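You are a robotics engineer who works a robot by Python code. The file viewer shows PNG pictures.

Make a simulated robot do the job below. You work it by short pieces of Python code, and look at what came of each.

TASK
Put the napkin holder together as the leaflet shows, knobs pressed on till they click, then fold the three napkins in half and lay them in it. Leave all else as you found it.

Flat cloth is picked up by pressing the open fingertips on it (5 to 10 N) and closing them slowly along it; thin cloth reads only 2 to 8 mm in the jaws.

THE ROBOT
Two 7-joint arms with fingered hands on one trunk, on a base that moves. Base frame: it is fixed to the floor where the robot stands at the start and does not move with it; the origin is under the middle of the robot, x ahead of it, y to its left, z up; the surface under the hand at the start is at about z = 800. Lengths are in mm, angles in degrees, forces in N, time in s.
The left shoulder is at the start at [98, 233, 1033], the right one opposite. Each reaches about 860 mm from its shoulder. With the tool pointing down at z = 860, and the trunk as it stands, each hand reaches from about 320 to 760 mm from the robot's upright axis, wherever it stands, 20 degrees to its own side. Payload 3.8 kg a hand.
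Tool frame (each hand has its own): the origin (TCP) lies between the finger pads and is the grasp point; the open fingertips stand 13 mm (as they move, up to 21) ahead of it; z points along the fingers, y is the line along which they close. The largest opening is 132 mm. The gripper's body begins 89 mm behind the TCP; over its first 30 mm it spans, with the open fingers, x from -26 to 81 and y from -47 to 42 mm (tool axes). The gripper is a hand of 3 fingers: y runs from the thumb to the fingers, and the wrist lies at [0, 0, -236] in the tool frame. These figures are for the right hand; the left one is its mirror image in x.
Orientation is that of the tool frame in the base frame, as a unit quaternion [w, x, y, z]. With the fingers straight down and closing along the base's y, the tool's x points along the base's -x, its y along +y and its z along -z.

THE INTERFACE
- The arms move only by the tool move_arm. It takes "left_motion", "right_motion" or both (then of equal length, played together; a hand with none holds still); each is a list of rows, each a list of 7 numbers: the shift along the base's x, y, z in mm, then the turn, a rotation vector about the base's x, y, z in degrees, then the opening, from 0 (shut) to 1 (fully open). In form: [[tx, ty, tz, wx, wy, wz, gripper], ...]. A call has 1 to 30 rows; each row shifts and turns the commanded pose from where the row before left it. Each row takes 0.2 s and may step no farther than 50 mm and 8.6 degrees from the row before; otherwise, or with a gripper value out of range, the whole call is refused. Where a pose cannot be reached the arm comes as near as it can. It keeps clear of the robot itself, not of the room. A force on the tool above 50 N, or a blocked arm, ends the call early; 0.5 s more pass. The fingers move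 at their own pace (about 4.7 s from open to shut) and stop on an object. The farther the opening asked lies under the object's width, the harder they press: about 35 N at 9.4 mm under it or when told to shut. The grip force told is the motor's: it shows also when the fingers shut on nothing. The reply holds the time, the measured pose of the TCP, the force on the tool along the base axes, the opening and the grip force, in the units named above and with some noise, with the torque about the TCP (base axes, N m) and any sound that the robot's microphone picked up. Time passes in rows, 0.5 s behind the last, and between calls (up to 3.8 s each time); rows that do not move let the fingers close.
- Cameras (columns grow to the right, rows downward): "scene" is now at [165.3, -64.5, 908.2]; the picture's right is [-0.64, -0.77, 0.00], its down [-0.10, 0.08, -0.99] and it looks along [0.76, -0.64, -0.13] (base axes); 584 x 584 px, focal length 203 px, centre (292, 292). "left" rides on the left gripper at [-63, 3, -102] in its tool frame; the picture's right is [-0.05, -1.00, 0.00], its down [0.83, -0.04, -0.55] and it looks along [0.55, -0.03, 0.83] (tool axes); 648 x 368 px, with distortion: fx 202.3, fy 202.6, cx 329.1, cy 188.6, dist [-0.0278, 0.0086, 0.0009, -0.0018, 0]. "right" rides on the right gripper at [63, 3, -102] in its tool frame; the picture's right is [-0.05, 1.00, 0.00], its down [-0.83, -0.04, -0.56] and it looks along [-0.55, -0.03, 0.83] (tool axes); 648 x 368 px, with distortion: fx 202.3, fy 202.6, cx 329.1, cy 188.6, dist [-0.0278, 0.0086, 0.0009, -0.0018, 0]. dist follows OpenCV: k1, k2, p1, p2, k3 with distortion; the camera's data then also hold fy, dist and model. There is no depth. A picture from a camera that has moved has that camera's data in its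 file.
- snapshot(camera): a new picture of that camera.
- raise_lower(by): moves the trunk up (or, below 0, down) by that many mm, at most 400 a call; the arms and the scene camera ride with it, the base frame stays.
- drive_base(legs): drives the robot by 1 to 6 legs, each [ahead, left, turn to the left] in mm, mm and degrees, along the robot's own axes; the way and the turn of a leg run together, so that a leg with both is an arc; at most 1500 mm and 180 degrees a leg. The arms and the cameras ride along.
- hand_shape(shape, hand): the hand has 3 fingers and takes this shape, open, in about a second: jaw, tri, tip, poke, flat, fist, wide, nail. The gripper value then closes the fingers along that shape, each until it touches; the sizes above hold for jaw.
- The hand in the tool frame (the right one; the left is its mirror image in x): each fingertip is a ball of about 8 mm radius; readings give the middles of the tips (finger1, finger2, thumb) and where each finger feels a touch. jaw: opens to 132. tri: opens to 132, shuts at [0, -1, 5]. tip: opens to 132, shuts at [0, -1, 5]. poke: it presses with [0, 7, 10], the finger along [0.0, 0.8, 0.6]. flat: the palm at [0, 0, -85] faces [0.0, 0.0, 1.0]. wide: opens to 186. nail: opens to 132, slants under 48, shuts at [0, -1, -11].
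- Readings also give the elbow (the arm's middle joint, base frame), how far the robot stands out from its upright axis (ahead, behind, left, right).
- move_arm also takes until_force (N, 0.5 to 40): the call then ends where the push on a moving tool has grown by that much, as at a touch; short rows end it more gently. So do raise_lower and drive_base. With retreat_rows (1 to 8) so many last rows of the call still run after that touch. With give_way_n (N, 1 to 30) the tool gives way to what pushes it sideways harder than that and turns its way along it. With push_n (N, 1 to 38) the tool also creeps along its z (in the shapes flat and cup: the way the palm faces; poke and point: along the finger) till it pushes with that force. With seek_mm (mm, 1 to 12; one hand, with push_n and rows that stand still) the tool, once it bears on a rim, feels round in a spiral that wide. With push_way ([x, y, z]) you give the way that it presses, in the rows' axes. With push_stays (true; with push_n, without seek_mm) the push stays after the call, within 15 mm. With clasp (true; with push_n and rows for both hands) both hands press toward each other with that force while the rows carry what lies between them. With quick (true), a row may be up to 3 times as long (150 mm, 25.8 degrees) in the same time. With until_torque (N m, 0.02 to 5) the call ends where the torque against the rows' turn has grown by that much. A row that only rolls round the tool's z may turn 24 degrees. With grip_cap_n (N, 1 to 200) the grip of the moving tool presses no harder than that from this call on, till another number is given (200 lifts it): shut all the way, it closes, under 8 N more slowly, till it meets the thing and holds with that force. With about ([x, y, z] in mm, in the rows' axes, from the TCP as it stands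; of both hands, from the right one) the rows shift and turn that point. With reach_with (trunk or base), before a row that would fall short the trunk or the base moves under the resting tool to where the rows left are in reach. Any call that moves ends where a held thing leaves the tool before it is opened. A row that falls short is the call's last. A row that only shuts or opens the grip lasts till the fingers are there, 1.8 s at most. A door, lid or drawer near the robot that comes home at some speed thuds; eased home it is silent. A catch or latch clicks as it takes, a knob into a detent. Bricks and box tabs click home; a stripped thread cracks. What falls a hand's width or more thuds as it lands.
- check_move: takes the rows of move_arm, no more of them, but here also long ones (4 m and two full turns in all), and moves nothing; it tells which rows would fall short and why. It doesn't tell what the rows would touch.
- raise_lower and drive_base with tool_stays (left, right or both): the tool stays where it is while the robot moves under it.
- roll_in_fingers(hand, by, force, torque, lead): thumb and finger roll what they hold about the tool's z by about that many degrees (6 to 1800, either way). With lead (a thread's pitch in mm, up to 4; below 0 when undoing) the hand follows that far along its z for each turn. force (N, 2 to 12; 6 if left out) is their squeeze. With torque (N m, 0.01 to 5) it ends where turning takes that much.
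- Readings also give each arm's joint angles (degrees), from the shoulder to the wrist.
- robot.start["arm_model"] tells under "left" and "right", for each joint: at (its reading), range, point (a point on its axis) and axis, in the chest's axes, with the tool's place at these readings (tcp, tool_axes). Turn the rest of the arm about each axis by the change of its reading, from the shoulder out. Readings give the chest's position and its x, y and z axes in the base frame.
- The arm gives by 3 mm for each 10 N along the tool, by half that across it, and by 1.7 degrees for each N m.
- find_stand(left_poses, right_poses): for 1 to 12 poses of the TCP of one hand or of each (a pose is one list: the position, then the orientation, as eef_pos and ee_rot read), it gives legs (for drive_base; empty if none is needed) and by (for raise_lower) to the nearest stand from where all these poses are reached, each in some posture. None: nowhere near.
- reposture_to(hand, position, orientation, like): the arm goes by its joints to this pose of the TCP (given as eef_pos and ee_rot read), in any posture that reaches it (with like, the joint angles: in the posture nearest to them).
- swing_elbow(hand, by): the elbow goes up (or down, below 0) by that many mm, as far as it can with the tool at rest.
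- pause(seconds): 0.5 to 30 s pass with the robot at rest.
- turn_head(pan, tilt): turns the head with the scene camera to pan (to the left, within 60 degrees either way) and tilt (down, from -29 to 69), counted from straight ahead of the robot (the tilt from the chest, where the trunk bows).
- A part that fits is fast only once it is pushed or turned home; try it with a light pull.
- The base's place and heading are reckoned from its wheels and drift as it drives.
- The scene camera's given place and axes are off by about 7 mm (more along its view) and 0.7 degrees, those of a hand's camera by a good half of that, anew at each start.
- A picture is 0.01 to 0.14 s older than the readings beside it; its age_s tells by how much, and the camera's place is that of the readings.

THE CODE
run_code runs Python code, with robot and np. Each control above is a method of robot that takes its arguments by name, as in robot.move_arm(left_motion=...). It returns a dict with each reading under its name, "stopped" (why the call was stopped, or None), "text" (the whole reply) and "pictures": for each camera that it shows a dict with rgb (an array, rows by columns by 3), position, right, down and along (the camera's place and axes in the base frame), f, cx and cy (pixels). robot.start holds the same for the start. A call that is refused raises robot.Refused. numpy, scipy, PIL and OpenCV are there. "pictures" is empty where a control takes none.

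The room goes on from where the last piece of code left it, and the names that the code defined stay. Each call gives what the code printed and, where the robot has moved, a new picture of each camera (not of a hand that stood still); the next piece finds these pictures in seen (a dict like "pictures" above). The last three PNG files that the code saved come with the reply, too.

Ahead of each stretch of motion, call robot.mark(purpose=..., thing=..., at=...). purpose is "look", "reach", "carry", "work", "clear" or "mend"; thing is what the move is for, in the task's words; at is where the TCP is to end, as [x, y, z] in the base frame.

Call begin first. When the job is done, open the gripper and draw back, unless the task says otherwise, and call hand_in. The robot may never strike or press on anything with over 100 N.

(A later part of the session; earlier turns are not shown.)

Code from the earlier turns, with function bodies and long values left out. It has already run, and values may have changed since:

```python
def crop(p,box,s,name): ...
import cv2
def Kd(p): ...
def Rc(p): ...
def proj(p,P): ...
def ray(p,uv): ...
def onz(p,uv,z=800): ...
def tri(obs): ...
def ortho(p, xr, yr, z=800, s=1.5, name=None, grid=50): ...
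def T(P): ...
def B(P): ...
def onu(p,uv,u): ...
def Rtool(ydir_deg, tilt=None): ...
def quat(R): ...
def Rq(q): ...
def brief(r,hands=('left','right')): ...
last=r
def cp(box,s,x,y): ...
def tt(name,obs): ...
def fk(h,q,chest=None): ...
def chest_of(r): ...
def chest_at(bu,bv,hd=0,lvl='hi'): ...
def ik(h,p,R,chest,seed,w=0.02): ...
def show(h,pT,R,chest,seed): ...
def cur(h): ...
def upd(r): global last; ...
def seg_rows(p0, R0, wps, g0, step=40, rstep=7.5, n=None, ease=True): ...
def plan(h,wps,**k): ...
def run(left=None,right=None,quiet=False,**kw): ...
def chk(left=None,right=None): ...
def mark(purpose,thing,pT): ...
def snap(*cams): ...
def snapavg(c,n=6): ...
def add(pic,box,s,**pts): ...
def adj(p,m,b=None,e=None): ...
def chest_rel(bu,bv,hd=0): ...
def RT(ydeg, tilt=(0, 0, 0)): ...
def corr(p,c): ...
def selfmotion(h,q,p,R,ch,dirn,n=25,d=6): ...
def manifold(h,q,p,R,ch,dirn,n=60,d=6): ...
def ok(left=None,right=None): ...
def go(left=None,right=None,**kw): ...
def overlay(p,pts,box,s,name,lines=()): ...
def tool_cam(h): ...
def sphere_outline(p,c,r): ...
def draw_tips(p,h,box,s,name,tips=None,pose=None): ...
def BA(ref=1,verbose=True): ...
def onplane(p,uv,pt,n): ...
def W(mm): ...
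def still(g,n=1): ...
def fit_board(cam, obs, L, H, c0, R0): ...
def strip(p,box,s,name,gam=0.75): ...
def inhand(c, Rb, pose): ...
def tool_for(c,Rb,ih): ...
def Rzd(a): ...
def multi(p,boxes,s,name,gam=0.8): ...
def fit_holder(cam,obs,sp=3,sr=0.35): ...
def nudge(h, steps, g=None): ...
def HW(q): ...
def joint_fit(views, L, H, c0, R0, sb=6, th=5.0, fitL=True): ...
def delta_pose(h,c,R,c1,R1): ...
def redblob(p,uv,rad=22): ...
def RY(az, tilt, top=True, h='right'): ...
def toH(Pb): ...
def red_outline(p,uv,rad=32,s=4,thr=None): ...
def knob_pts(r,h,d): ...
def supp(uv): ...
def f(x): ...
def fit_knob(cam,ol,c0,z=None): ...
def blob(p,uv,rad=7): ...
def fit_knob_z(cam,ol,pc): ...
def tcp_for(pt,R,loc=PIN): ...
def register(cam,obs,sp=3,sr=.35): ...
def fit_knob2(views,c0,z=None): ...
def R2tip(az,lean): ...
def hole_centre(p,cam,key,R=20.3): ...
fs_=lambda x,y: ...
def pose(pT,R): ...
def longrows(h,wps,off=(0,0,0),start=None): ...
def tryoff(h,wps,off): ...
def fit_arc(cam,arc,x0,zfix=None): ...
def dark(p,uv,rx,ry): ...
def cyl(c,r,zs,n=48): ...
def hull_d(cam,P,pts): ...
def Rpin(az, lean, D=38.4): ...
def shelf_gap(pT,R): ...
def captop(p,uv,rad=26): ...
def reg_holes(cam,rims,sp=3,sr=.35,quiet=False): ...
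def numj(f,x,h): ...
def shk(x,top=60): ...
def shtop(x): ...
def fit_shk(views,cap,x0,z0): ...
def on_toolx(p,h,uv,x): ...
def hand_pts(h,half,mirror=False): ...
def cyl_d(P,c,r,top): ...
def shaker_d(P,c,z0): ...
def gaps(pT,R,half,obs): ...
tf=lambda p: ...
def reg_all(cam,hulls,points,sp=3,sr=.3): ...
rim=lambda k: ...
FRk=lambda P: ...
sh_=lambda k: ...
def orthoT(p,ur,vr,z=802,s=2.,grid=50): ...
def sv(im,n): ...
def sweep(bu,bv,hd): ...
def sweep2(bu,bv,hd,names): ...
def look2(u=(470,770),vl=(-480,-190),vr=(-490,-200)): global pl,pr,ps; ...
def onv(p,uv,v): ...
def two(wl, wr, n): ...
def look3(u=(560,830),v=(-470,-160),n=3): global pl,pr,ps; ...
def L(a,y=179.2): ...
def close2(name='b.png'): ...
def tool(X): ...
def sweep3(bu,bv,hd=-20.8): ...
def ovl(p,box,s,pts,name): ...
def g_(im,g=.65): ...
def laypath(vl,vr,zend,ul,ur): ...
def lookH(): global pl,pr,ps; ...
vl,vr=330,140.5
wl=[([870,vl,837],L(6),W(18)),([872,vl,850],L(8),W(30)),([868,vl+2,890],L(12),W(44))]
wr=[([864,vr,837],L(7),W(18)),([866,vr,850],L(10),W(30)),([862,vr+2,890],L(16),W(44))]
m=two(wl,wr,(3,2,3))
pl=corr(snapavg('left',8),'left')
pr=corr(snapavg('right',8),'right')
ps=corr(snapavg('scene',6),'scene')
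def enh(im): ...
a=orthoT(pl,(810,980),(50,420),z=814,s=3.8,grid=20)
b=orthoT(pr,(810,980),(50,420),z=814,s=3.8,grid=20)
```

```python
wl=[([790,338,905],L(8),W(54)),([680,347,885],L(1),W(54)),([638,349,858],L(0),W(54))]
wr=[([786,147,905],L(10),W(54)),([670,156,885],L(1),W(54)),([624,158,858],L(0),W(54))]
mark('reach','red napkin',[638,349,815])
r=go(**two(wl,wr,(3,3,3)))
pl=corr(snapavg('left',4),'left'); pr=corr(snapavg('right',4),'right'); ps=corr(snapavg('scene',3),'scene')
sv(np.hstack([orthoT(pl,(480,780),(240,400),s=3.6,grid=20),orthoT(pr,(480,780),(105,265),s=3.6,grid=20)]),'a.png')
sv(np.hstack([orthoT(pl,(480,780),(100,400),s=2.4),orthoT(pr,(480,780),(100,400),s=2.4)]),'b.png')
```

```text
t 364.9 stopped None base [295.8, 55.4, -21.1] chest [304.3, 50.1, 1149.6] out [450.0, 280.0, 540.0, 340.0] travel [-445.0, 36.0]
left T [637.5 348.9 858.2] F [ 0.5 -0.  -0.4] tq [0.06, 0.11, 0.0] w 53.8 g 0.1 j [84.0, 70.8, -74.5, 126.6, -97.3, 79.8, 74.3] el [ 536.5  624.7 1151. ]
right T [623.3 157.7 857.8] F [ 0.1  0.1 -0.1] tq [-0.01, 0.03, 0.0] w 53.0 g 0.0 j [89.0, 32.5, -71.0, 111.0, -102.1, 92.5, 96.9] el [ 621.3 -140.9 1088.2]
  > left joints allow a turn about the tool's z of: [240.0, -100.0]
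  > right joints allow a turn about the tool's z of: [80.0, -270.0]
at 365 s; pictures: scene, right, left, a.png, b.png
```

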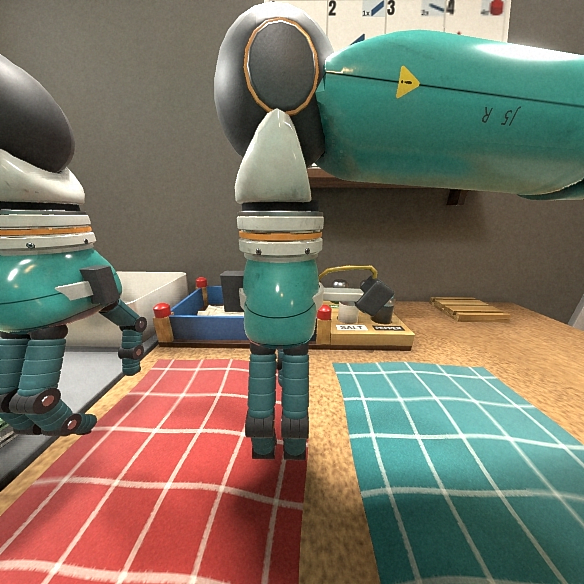

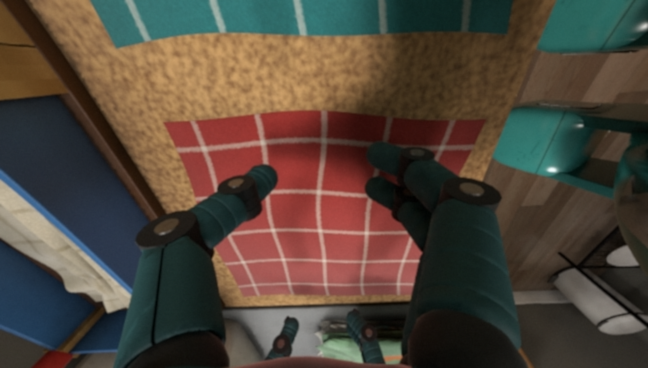

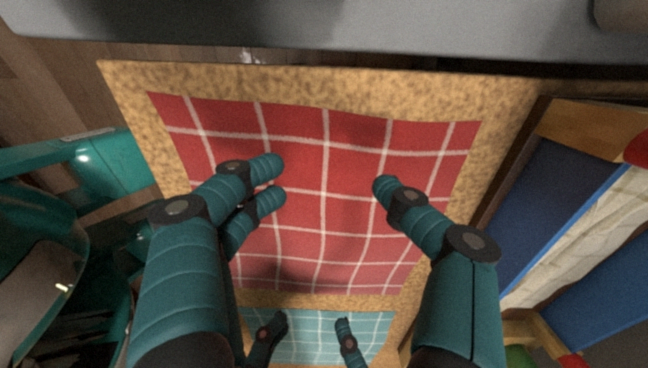

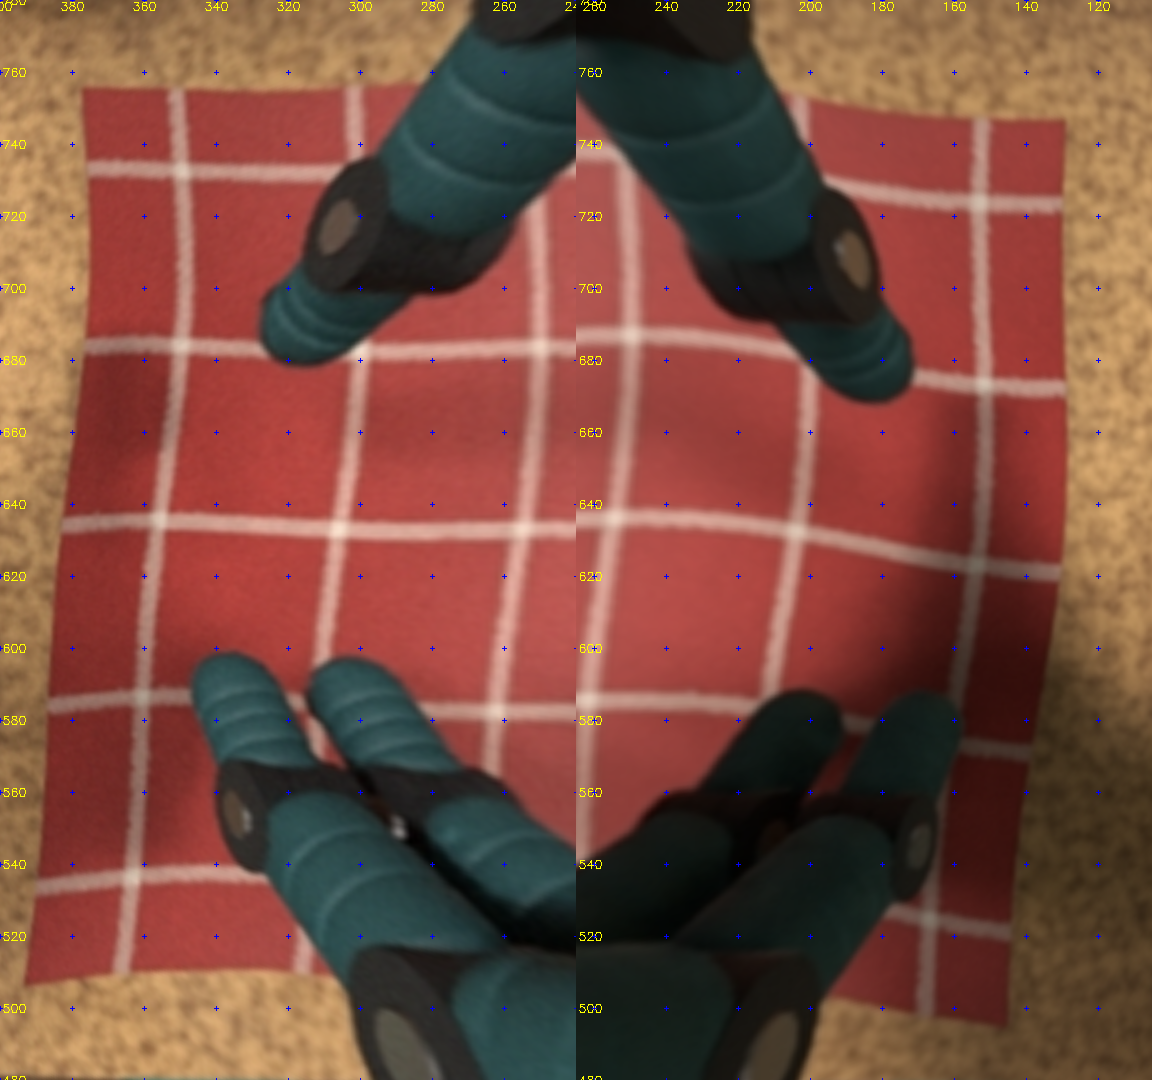

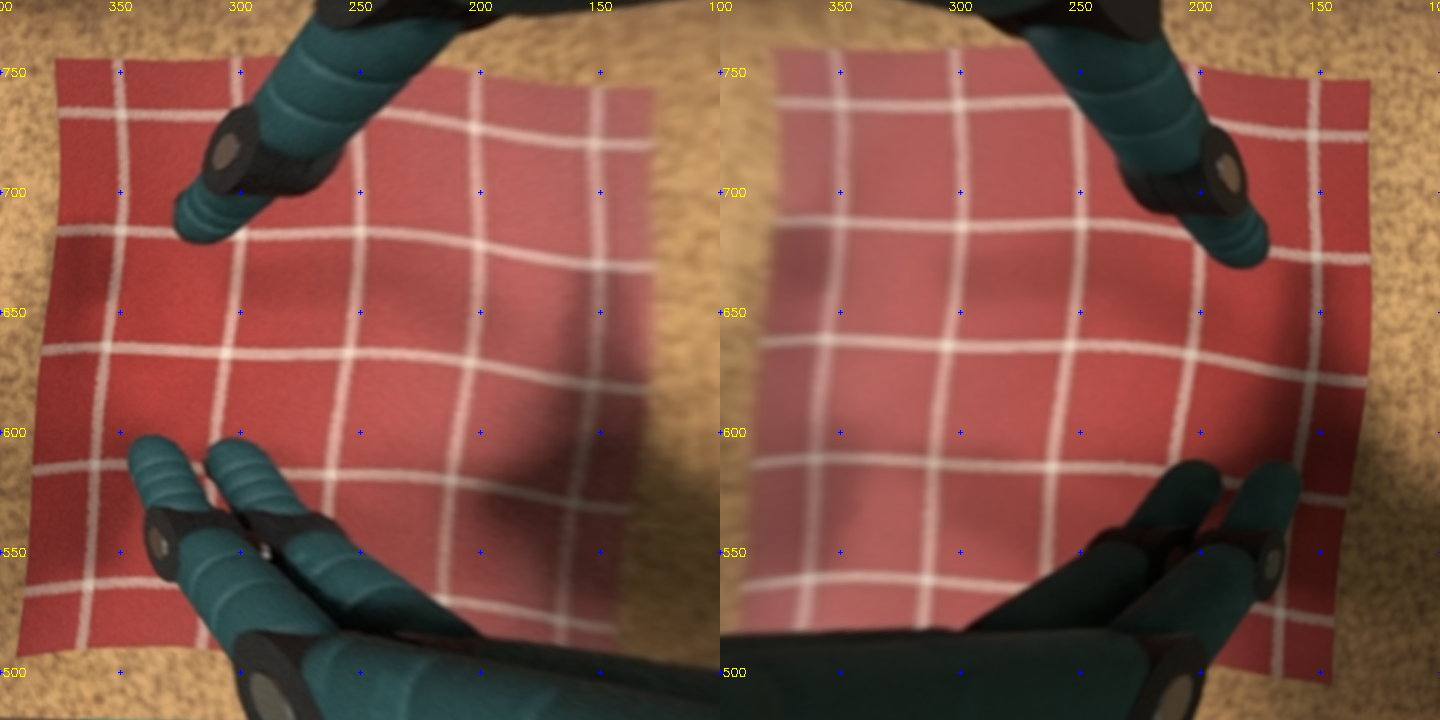

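```python
Rr=RT(177.4)
wl=[([636.5,352.5,819.5],Rr,W(54))]; wr=[([625.5,161.5,819.5],Rr,W(54))]
mark('reach','red napkin',[636.5,352.5,815])
r=go(**two(wl,wr,(3,)))
mark('work','red napkin',[636.5,352.5,813])
ws=[54,54,54,50,46,42,38,34,30,26,22,18,14,10,5,0,0]
rows=[[0,0,0,0,0,0,W(w)] for w in ws]
r=run(left=rows,right=[list(x) for x in rows],push_n=8,grip_cap_n=14)
print(last['left_fingertips'],last['right_fingertips'])
look3(u=(480,780),v=(100,400)); close2()
```

```text
t 366.0 stopped None base [295.8, 55.4, -21.1] chest [304.9, 49.9, 1149.1] out [450.0, 280.0, 540.0, 340.0] travel [-445.0, 36.0]
left T [637.4 352.7 819.5] F [ 0.1  0.3 -0.2] tq [-0.02, 0.04, 0.0] w 53.8 g 0.1 j [81.3, 69.4, -78.3, 124.8, -102.4, 76.0, 72.0] el [ 537.1  622.9 1134.2]
right T [625.7 161.5 819. ] F [ 0.1  0.  -0.1] tq [0.0, 0.02, 0.01] w 53.0 g 0.0 j [85.9, 30.9, -73.8, 108.1, -106.5, 89.5, 97.1] el [ 617.1 -138.1 1065.9]
  > left joints allow a turn about the tool's z of: [240.0, -100.0]
  > right joints allow a turn about the tool's z of: [80.0, -270.0]
t 368.0 stopped stopped in row 5 (left hand): the held thing left the tool; the commanded pose is now the measured one base [295.9, 55.3, -21.1] chest [304.6, 49.7, 1149.1] out [450.0, 280.0, 540.0, 340.0] travel [-444.0, 37.0]
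left T [638.  352.  814.7] F [ 3.1 -0.   4.5] tq [0.02, 0.11, -0.01] w 45.8 g 0.1 j [80.8, 68.9, -78.4, 124.0, -102.6, 75.8, 71.7] el [ 538.6  622.4 1130.9]
right T [622.8 162.1 814.8] F [-2.1 -0.1  3.2] tq [-0.02, 0.05, -0.01] w 44.5 g 0.1 j [85.5, 30.5, -74.1, 107.7, -106.4, 89.3, 96.6] el [ 615.5 -136.7 1062.9]
  > left_mean force: [-0.6, 1.12, 5.18]
  > right_mean force: [-1.67, -0.3, 5.27]
  > left joints allow a turn about the tool's z of: [240.0, -100.0]
  > right joints allow a turn about the tool's z of: [90.0, -270.0]
  > stopped in row 5 (left hand): the held thing left the tool; the commanded pose is now the measured one
[[-12.6, 31.2, 5.1], [12.1, 29.9, 4.4], [0.3, -33.2, 4.1]] [[12.2, 31.6, 5.2], [-12.4, 30.4, 4.4], [-0.9, -30.5, 4.4]]
at 368 s; pictures: scene, right, left, a.png, b.png
```

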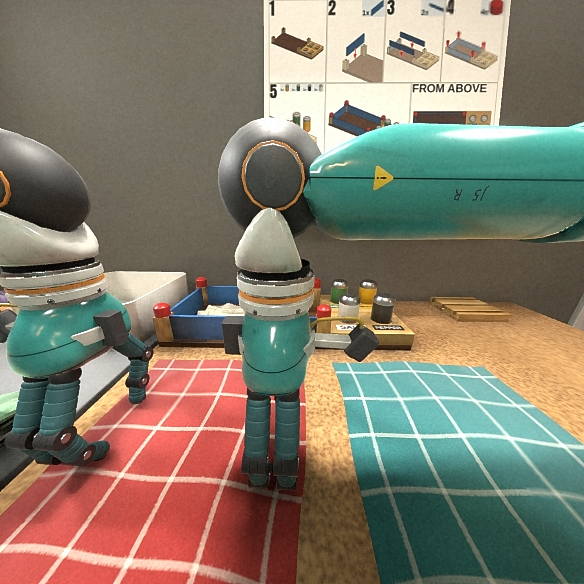

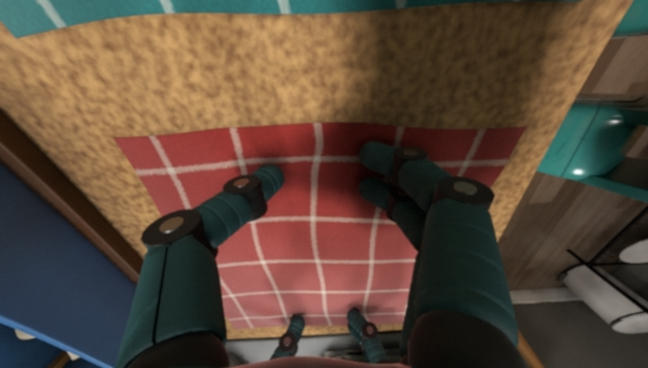

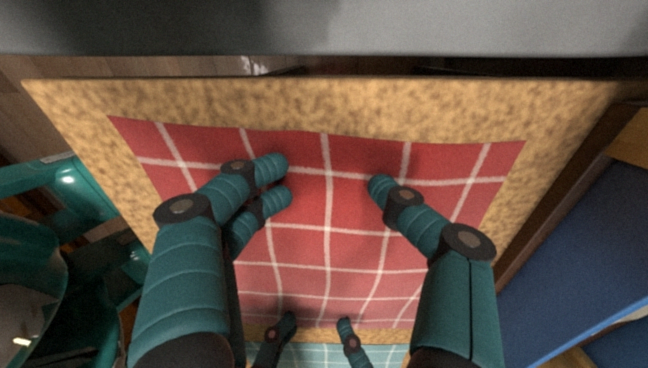

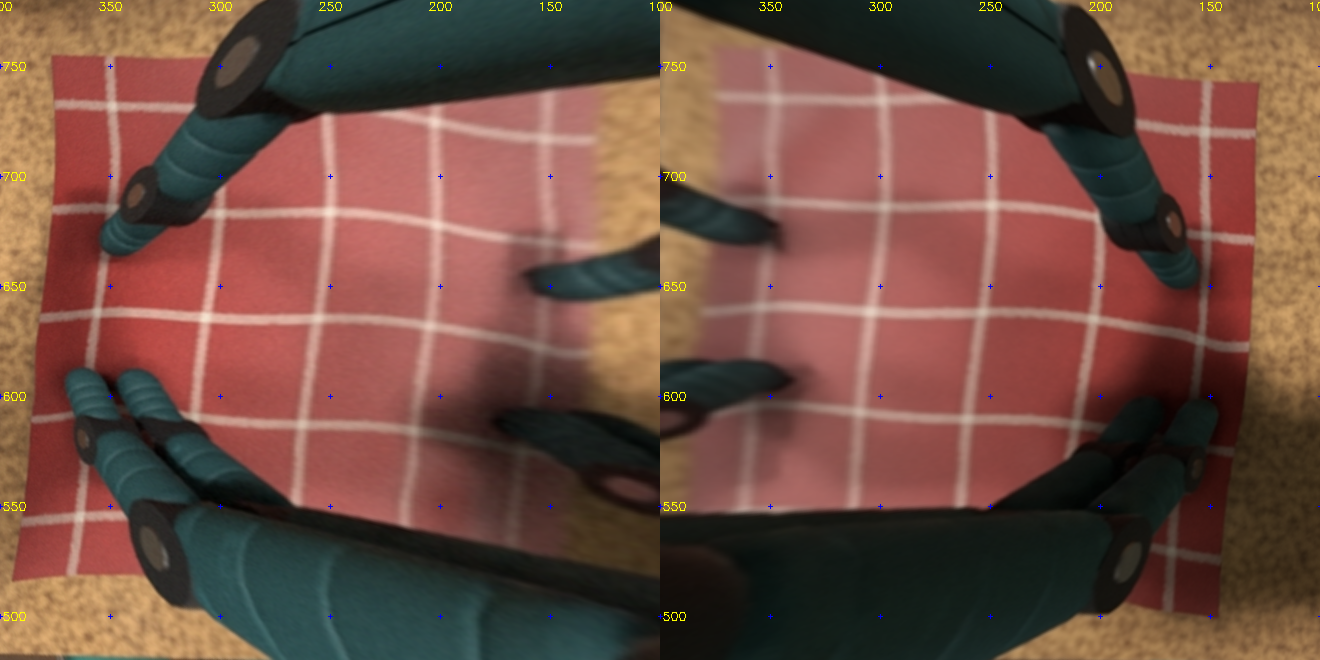

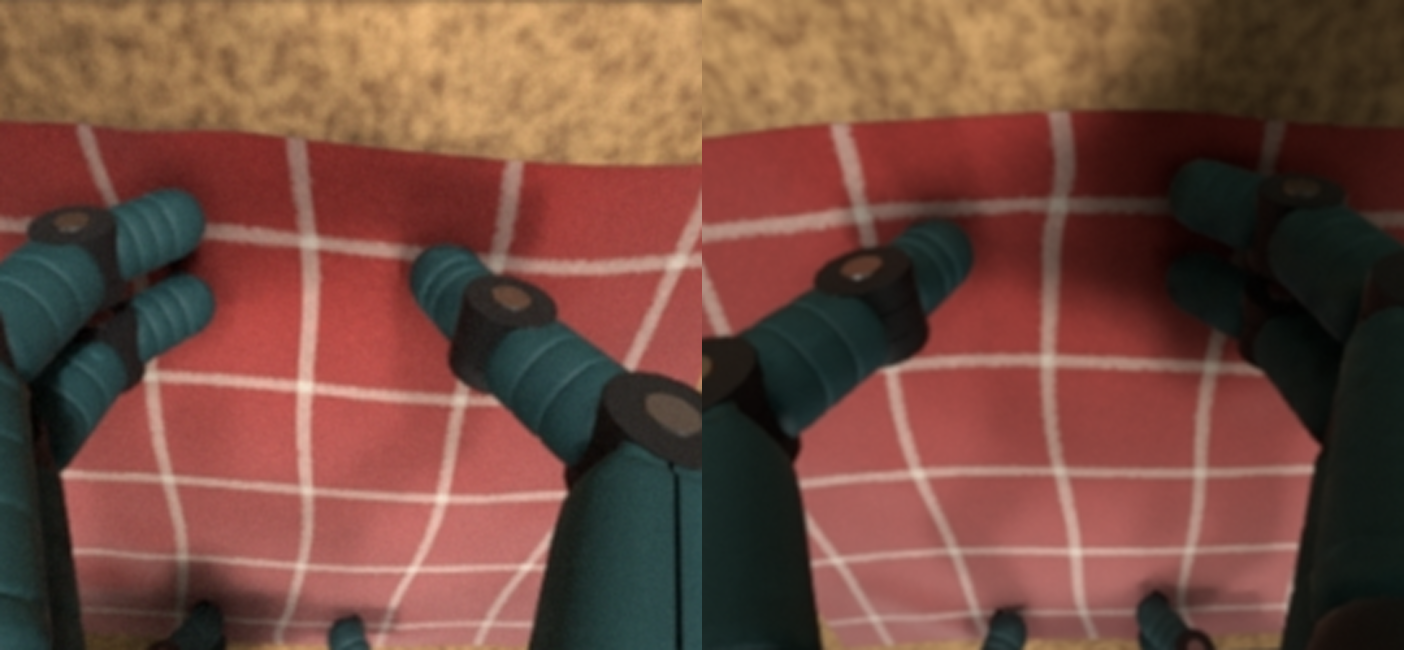

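```python
ws=[45,45,42,38,34,30,26,22,18,14,10,5,0,0]
rows=[[0,0,0,0,0,0,W(w)] for w in ws]
r=run(left=rows,right=[list(x) for x in rows],push_n=8,grip_cap_n=14)
print(last['left_fingertips'],last['right_fingertips'])
look3(u=(480,780),v=(100,400)); close2()
```

```text
t 370.0 stopped stopped in row 4 (left hand): the held thing left the tool; the commanded pose is now the measured one base [295.9, 55.4, -21.1] chest [304.4, 49.7, 1149.1] out [450.0, 280.0, 540.0, 340.0] travel [-444.0, 37.0]
left T [636.2 351.6 814.6] F [1.1 0.1 6.2] tq [0.08, 0.04, -0.01] w 36.7 g 0.0 j [80.7, 68.8, -78.4, 124.3, -102.6, 75.9, 71.8] el [ 538.6  622.4 1130. ]
right T [622.6 162.7 814.1] F [-0.6 -0.7  3.1] tq [0.06, -0.02, 0.01] w 23.8 g 4.0 j [85.4, 30.4, -74.1, 107.6, -106.5, 89.2, 96.6] el [ 615.6 -136.6 1062. ]
  > left_mean force: [-0.78, 1.39, 6.91]
  > right_mean force: [-0.76, -0.5, 5.62]
  > left joints allow a turn about the tool's z of: [240.0, -100.0]
  > right joints allow a turn about the tool's z of: [90.0, -270.0]
  > stopped in row 4 (left hand): the held thing left the tool; the commanded pose is now the measured one
[[-12.3, 27.1, 5.3], [11.8, 25.8, 4.0], [-0.1, -26.5, 3.5]] [[12.0, 16.9, 4.5], [-12.3, 18.1, 5.5], [0.0, -18.4, 2.2]]
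at 371 s; pictures: scene, right, left, a.png, b.png
```

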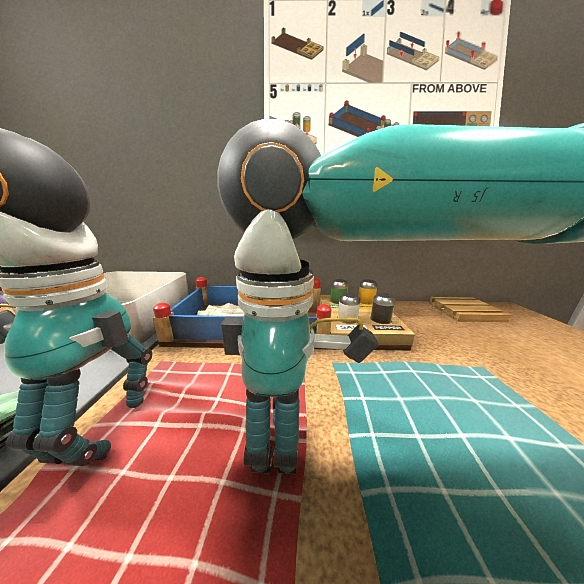

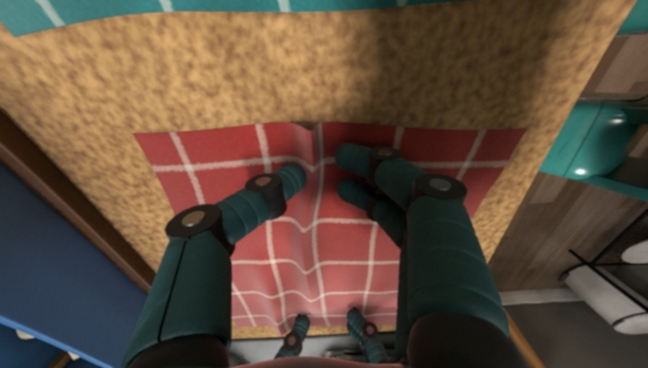

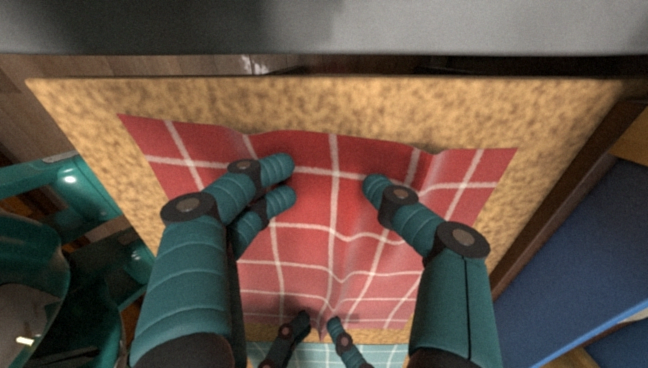

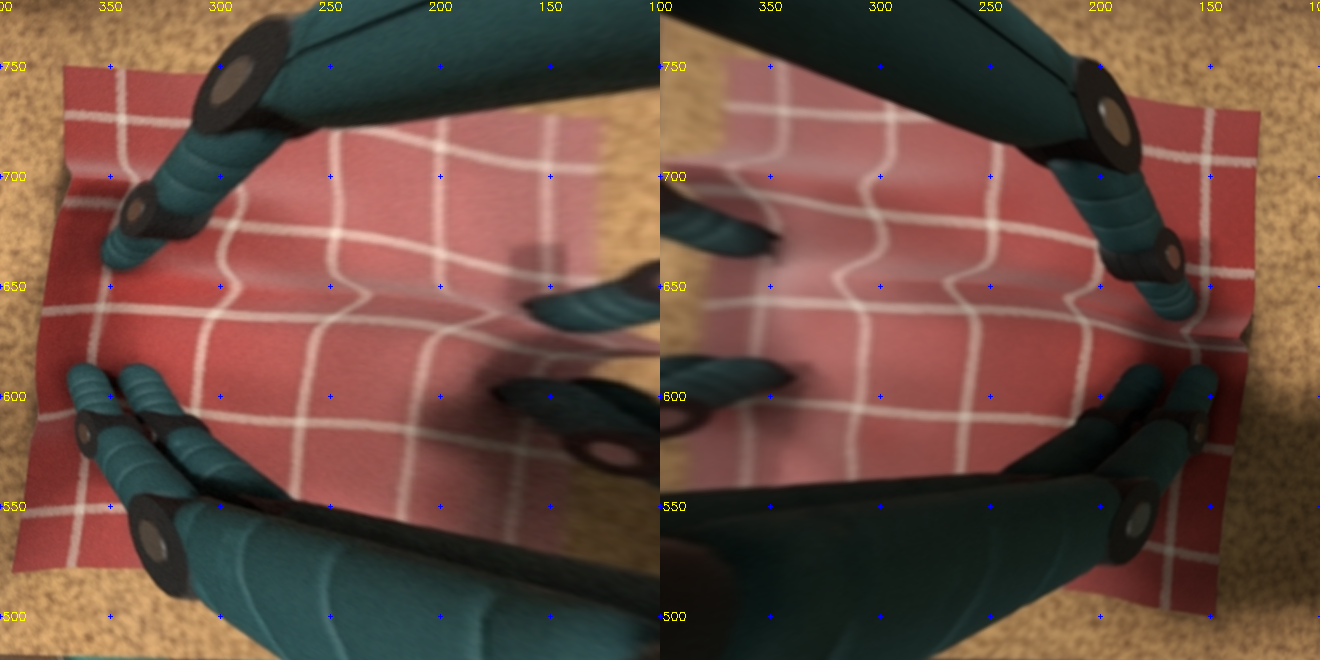

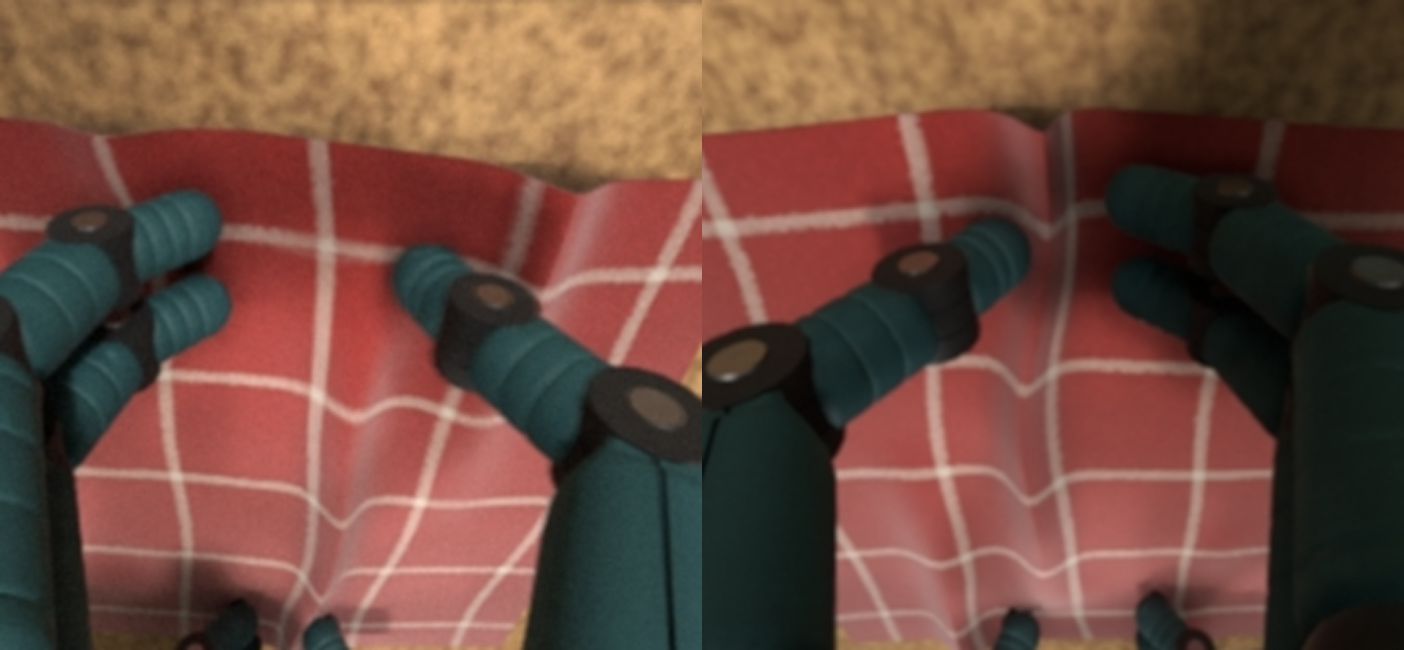

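```python
mark('mend','red napkin',[651,351,815])
r=go(left=plan('left',[([638,351.6,822],None,W(40))],n=1)+nudge('left',[(7,-.4,0)],W(46))+nudge('left',[(6,-.4,-1.5)],W(50)))
look3(u=(480,780),v=(100,400)); close2()
```

```text
t 371.6 stopped None base [295.8, 55.4, -21.1] chest [304.5, 49.9, 1149.1] out [460.0, 280.0, 540.0, 340.0] travel [-444.0, 37.0]
left T [650.2 351.3 819. ] F [-0.3  0.4  0.3] tq [-0.09, 0.01, 0.0] w 50.5 g 0.1 j [81.5, 68.1, -77.7, 121.5, -101.0, 76.4, 69.7] el [ 542.3  618.3 1132.1]
  > left joints allow a turn about the tool's z of: [240.0, -100.0]
at 372 s; pictures: scene, left, a.png, b.png
```

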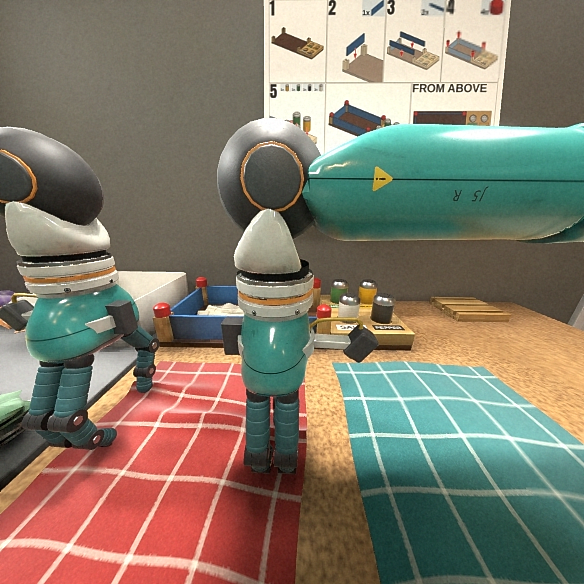

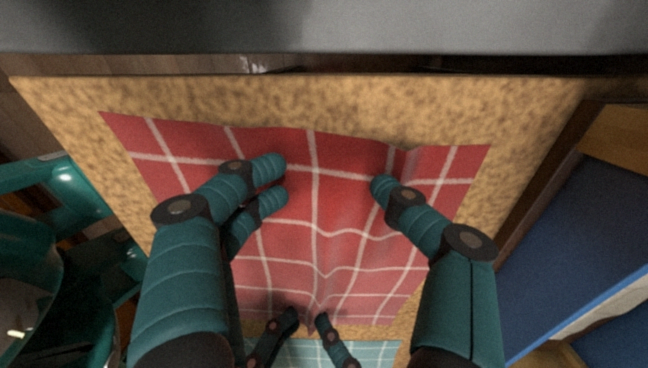

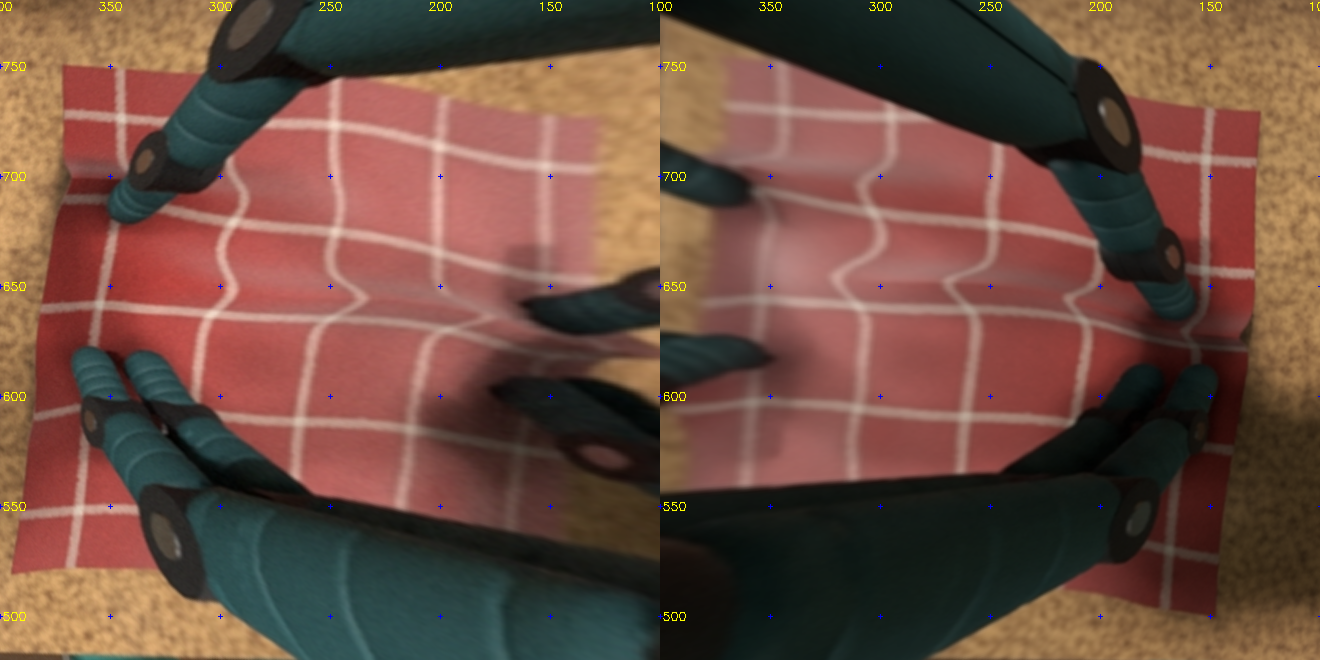

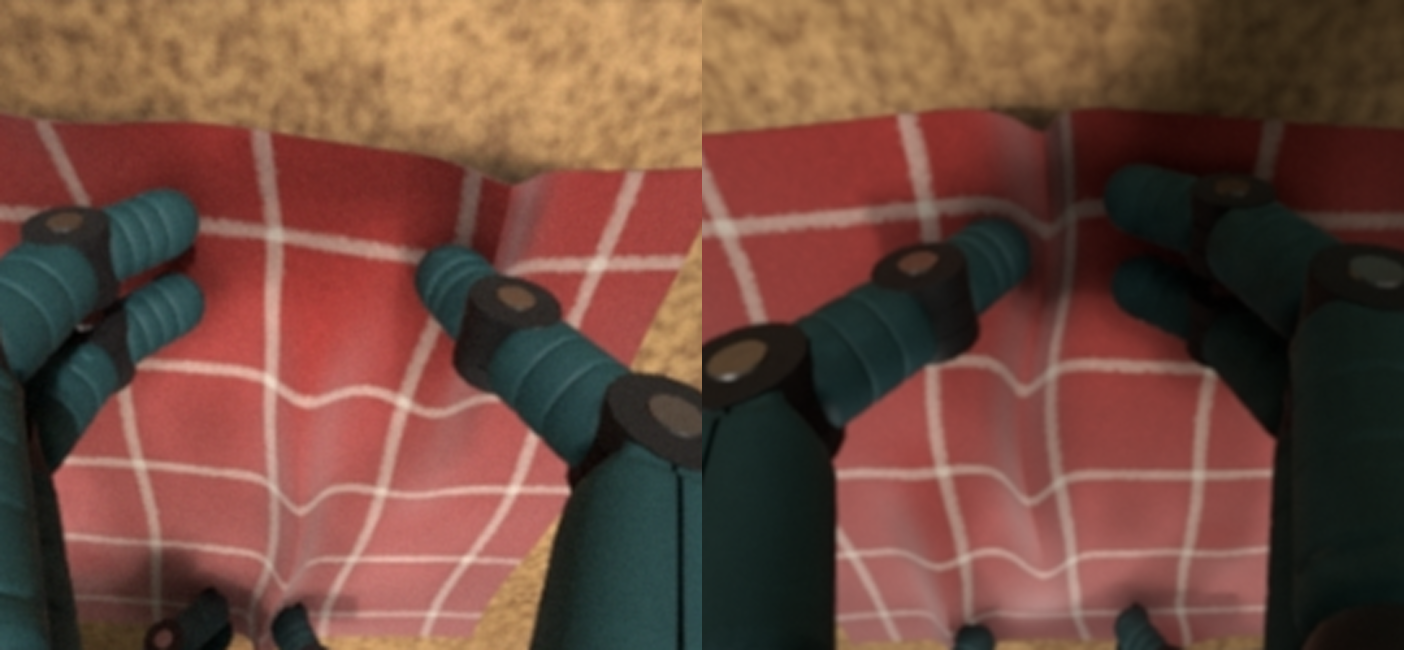

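```python
mark('work','red napkin',[650,351,813])
wsl=[50,50,50,46,42,38,34,30,26,22,18,14,10,5,0,0]
def closeboth(wsl,wr0):
    return run(left=[[0,0,0,0,0,0,W(w)] for w in wsl],right=[[0,0,0,0,0,0,W(min(w,wr0))] for w in wsl],push_n=8,grip_cap_n=14)
r=closeboth(wsl,22)
print(last['left_fingertips'],last['right_fingertips'])
look3(u=(480,780),v=(100,400)); close2()
```

```text
t 376.8 stopped None base [295.8, 55.4, -21.1] chest [303.5, 49.7, 1149.5] out [450.0, 280.0, 540.0, 340.0] travel [-444.0, 37.0]
left T [649.  350.7 812.6] F [-1.7 -1.1  7.5] tq [0.15, 0.04, 0.03] w 8.7 g 13.8 j [80.8, 67.6, -78.0, 121.1, -101.9, 76.1, 69.8] el [ 542.4  617.3 1127. ]
right T [621.5 163.3 812.6] F [-2.1 -1.2  8.1] tq [0.0, 0.09, -0.03] w 6.5 g 14.1 j [85.3, 30.2, -74.3, 107.4, -106.7, 89.3, 96.7] el [ 616.  -135.4 1061.1]
  > left_mean force: [-1.81, 1.49, 7.07]
  > right_mean force: [-1.52, -0.91, 7.6]
  > left joints allow a turn about the tool's z of: [240.0, -100.0]
  > right joints allow a turn about the tool's z of: [90.0, -270.0]
[[-12.2, 8.3, 3.3], [11.9, 10.4, 2.9], [-0.9, -6.6, 0.9]] [[12.6, 8.6, 3.2], [-12.1, 7.3, 2.8], [0.1, -5.3, 1.3]]
at 377 s; pictures: scene, right, left, a.png, b.png
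```

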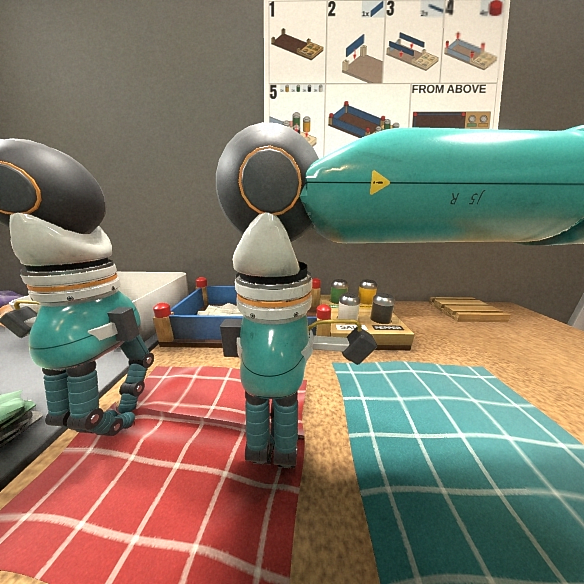

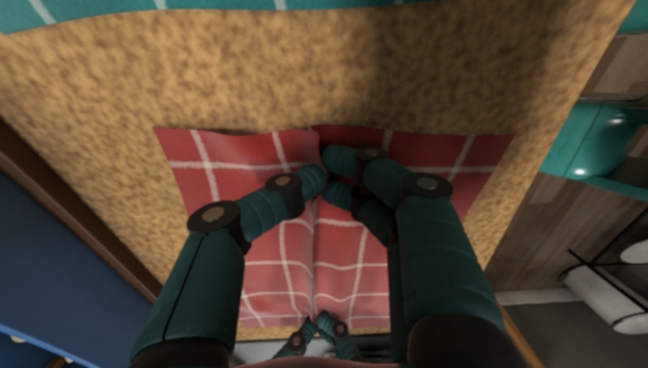

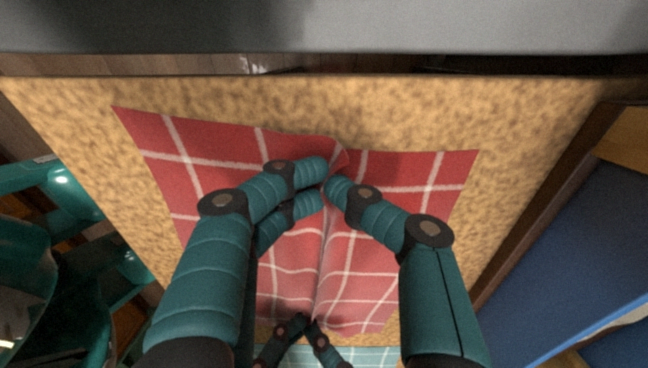

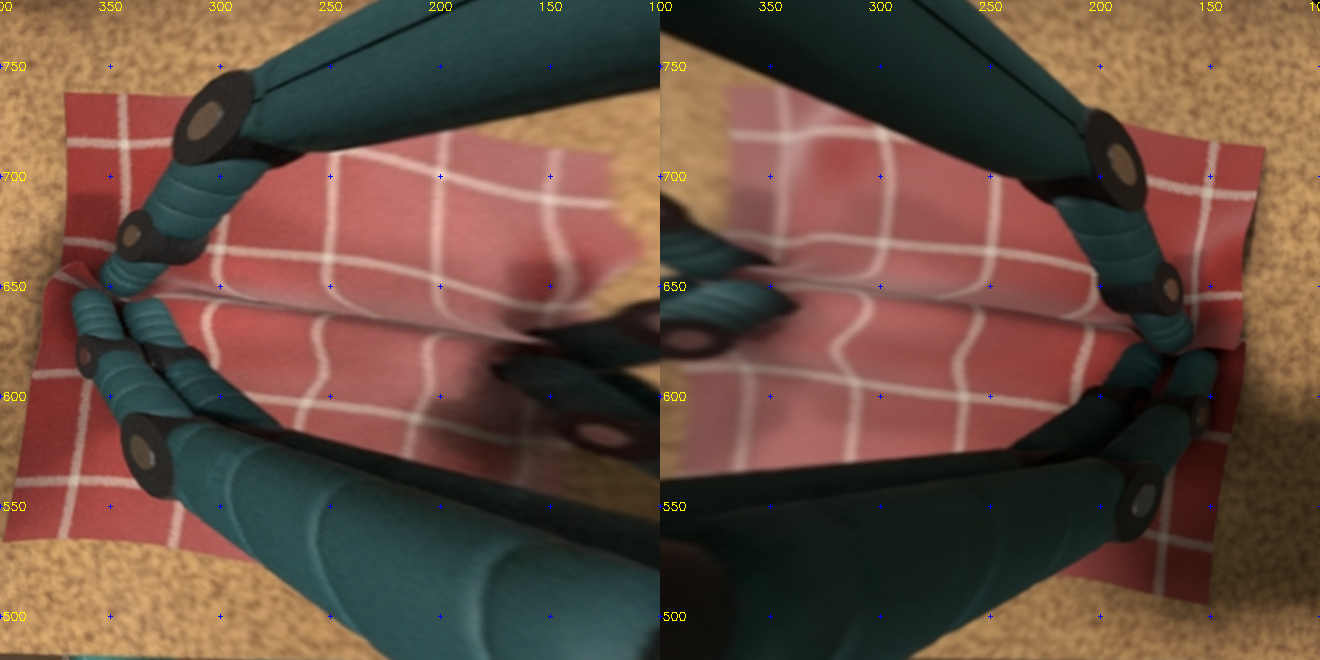

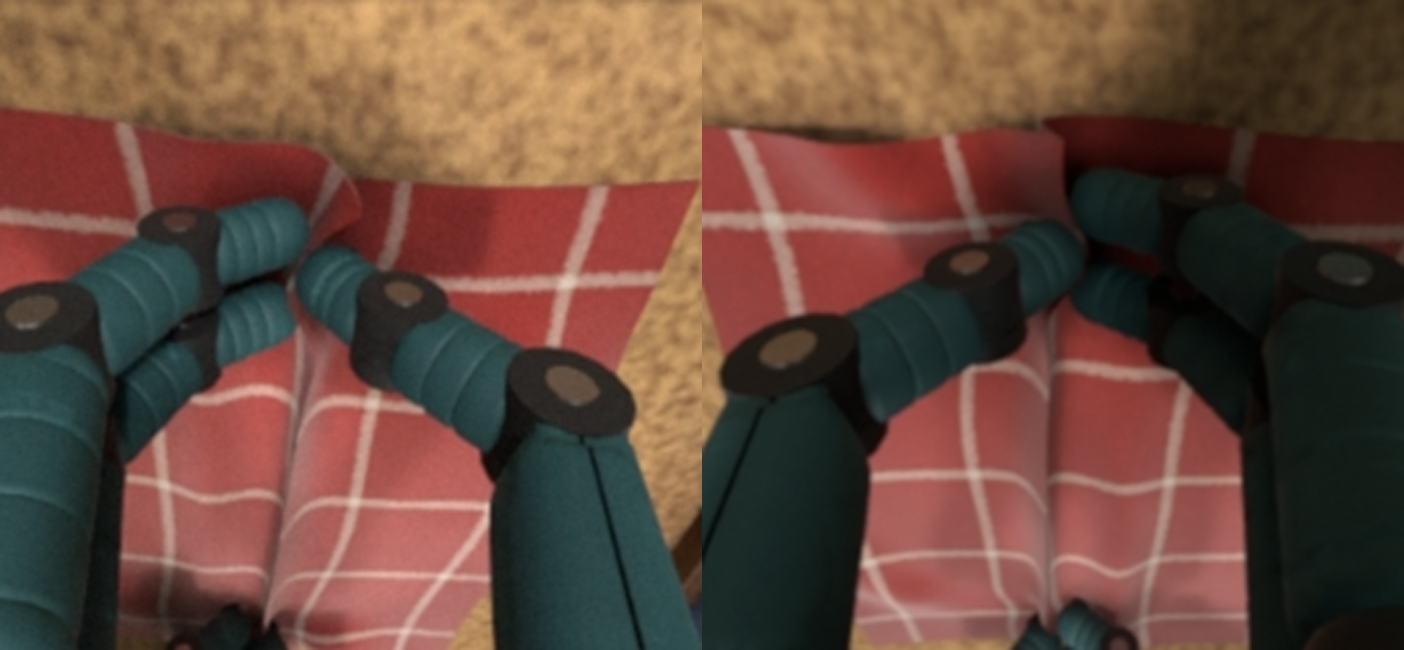

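```python
wl=[([649,350.5,836],None,0),([662,344,900],RT(178.5),0),([700,331,985],L(8,180),0)]
wr=[([622.5,163,836],None,0),([644,156,900],RT(178.5),0),([698,142.5,985],L(8,180),0)]
mark('work','red napkin',wl[-1][0])
r=go(**two(wl,wr,(2,3,4)))
for i in range(3): robot.snapshot(camera='scene')
pl=corr(snapavg('left',2),'left'); pr=corr(snapavg('right',2),'right'); ps=corr(snapavg('scene',2),'scene')
close2(); strip(ps,(100,220,350,370),5.5,'c.png',gam=.9)
```

```text
t 379.1 stopped None base [295.8, 55.4, -21.1] chest [304.7, 49.7, 1149.8] out [490.0, 280.0, 520.0, 360.0] travel [-444.0, 37.0]
left T [700.8 331.3 981.9] F [-0.1 -0.8 -0.2] tq [-0.02, 0.0, -0.02] w 7.4 g 14.1 j [97.6, 70.4, -67.1, 119.8, -88.0, 88.5, 71.5] el [ 549.9  606.3 1205.9]
right T [699.6 142.2 981.4] F [0.2 0.2 0. ] tq [0.12, -0.01, 0.02] w 5.5 g 13.9 j [100.4, 37.9, -62.5, 105.3, -95.8, 99.1, 87.5] el [ 627.  -150.5 1165.1]
  > left joints allow a turn about the tool's z of: [240.0, -100.0]
  > right joints allow a turn about the tool's z of: [80.0, -260.0]
at 380 s; pictures: scene, right, left, b.png, c.png
```

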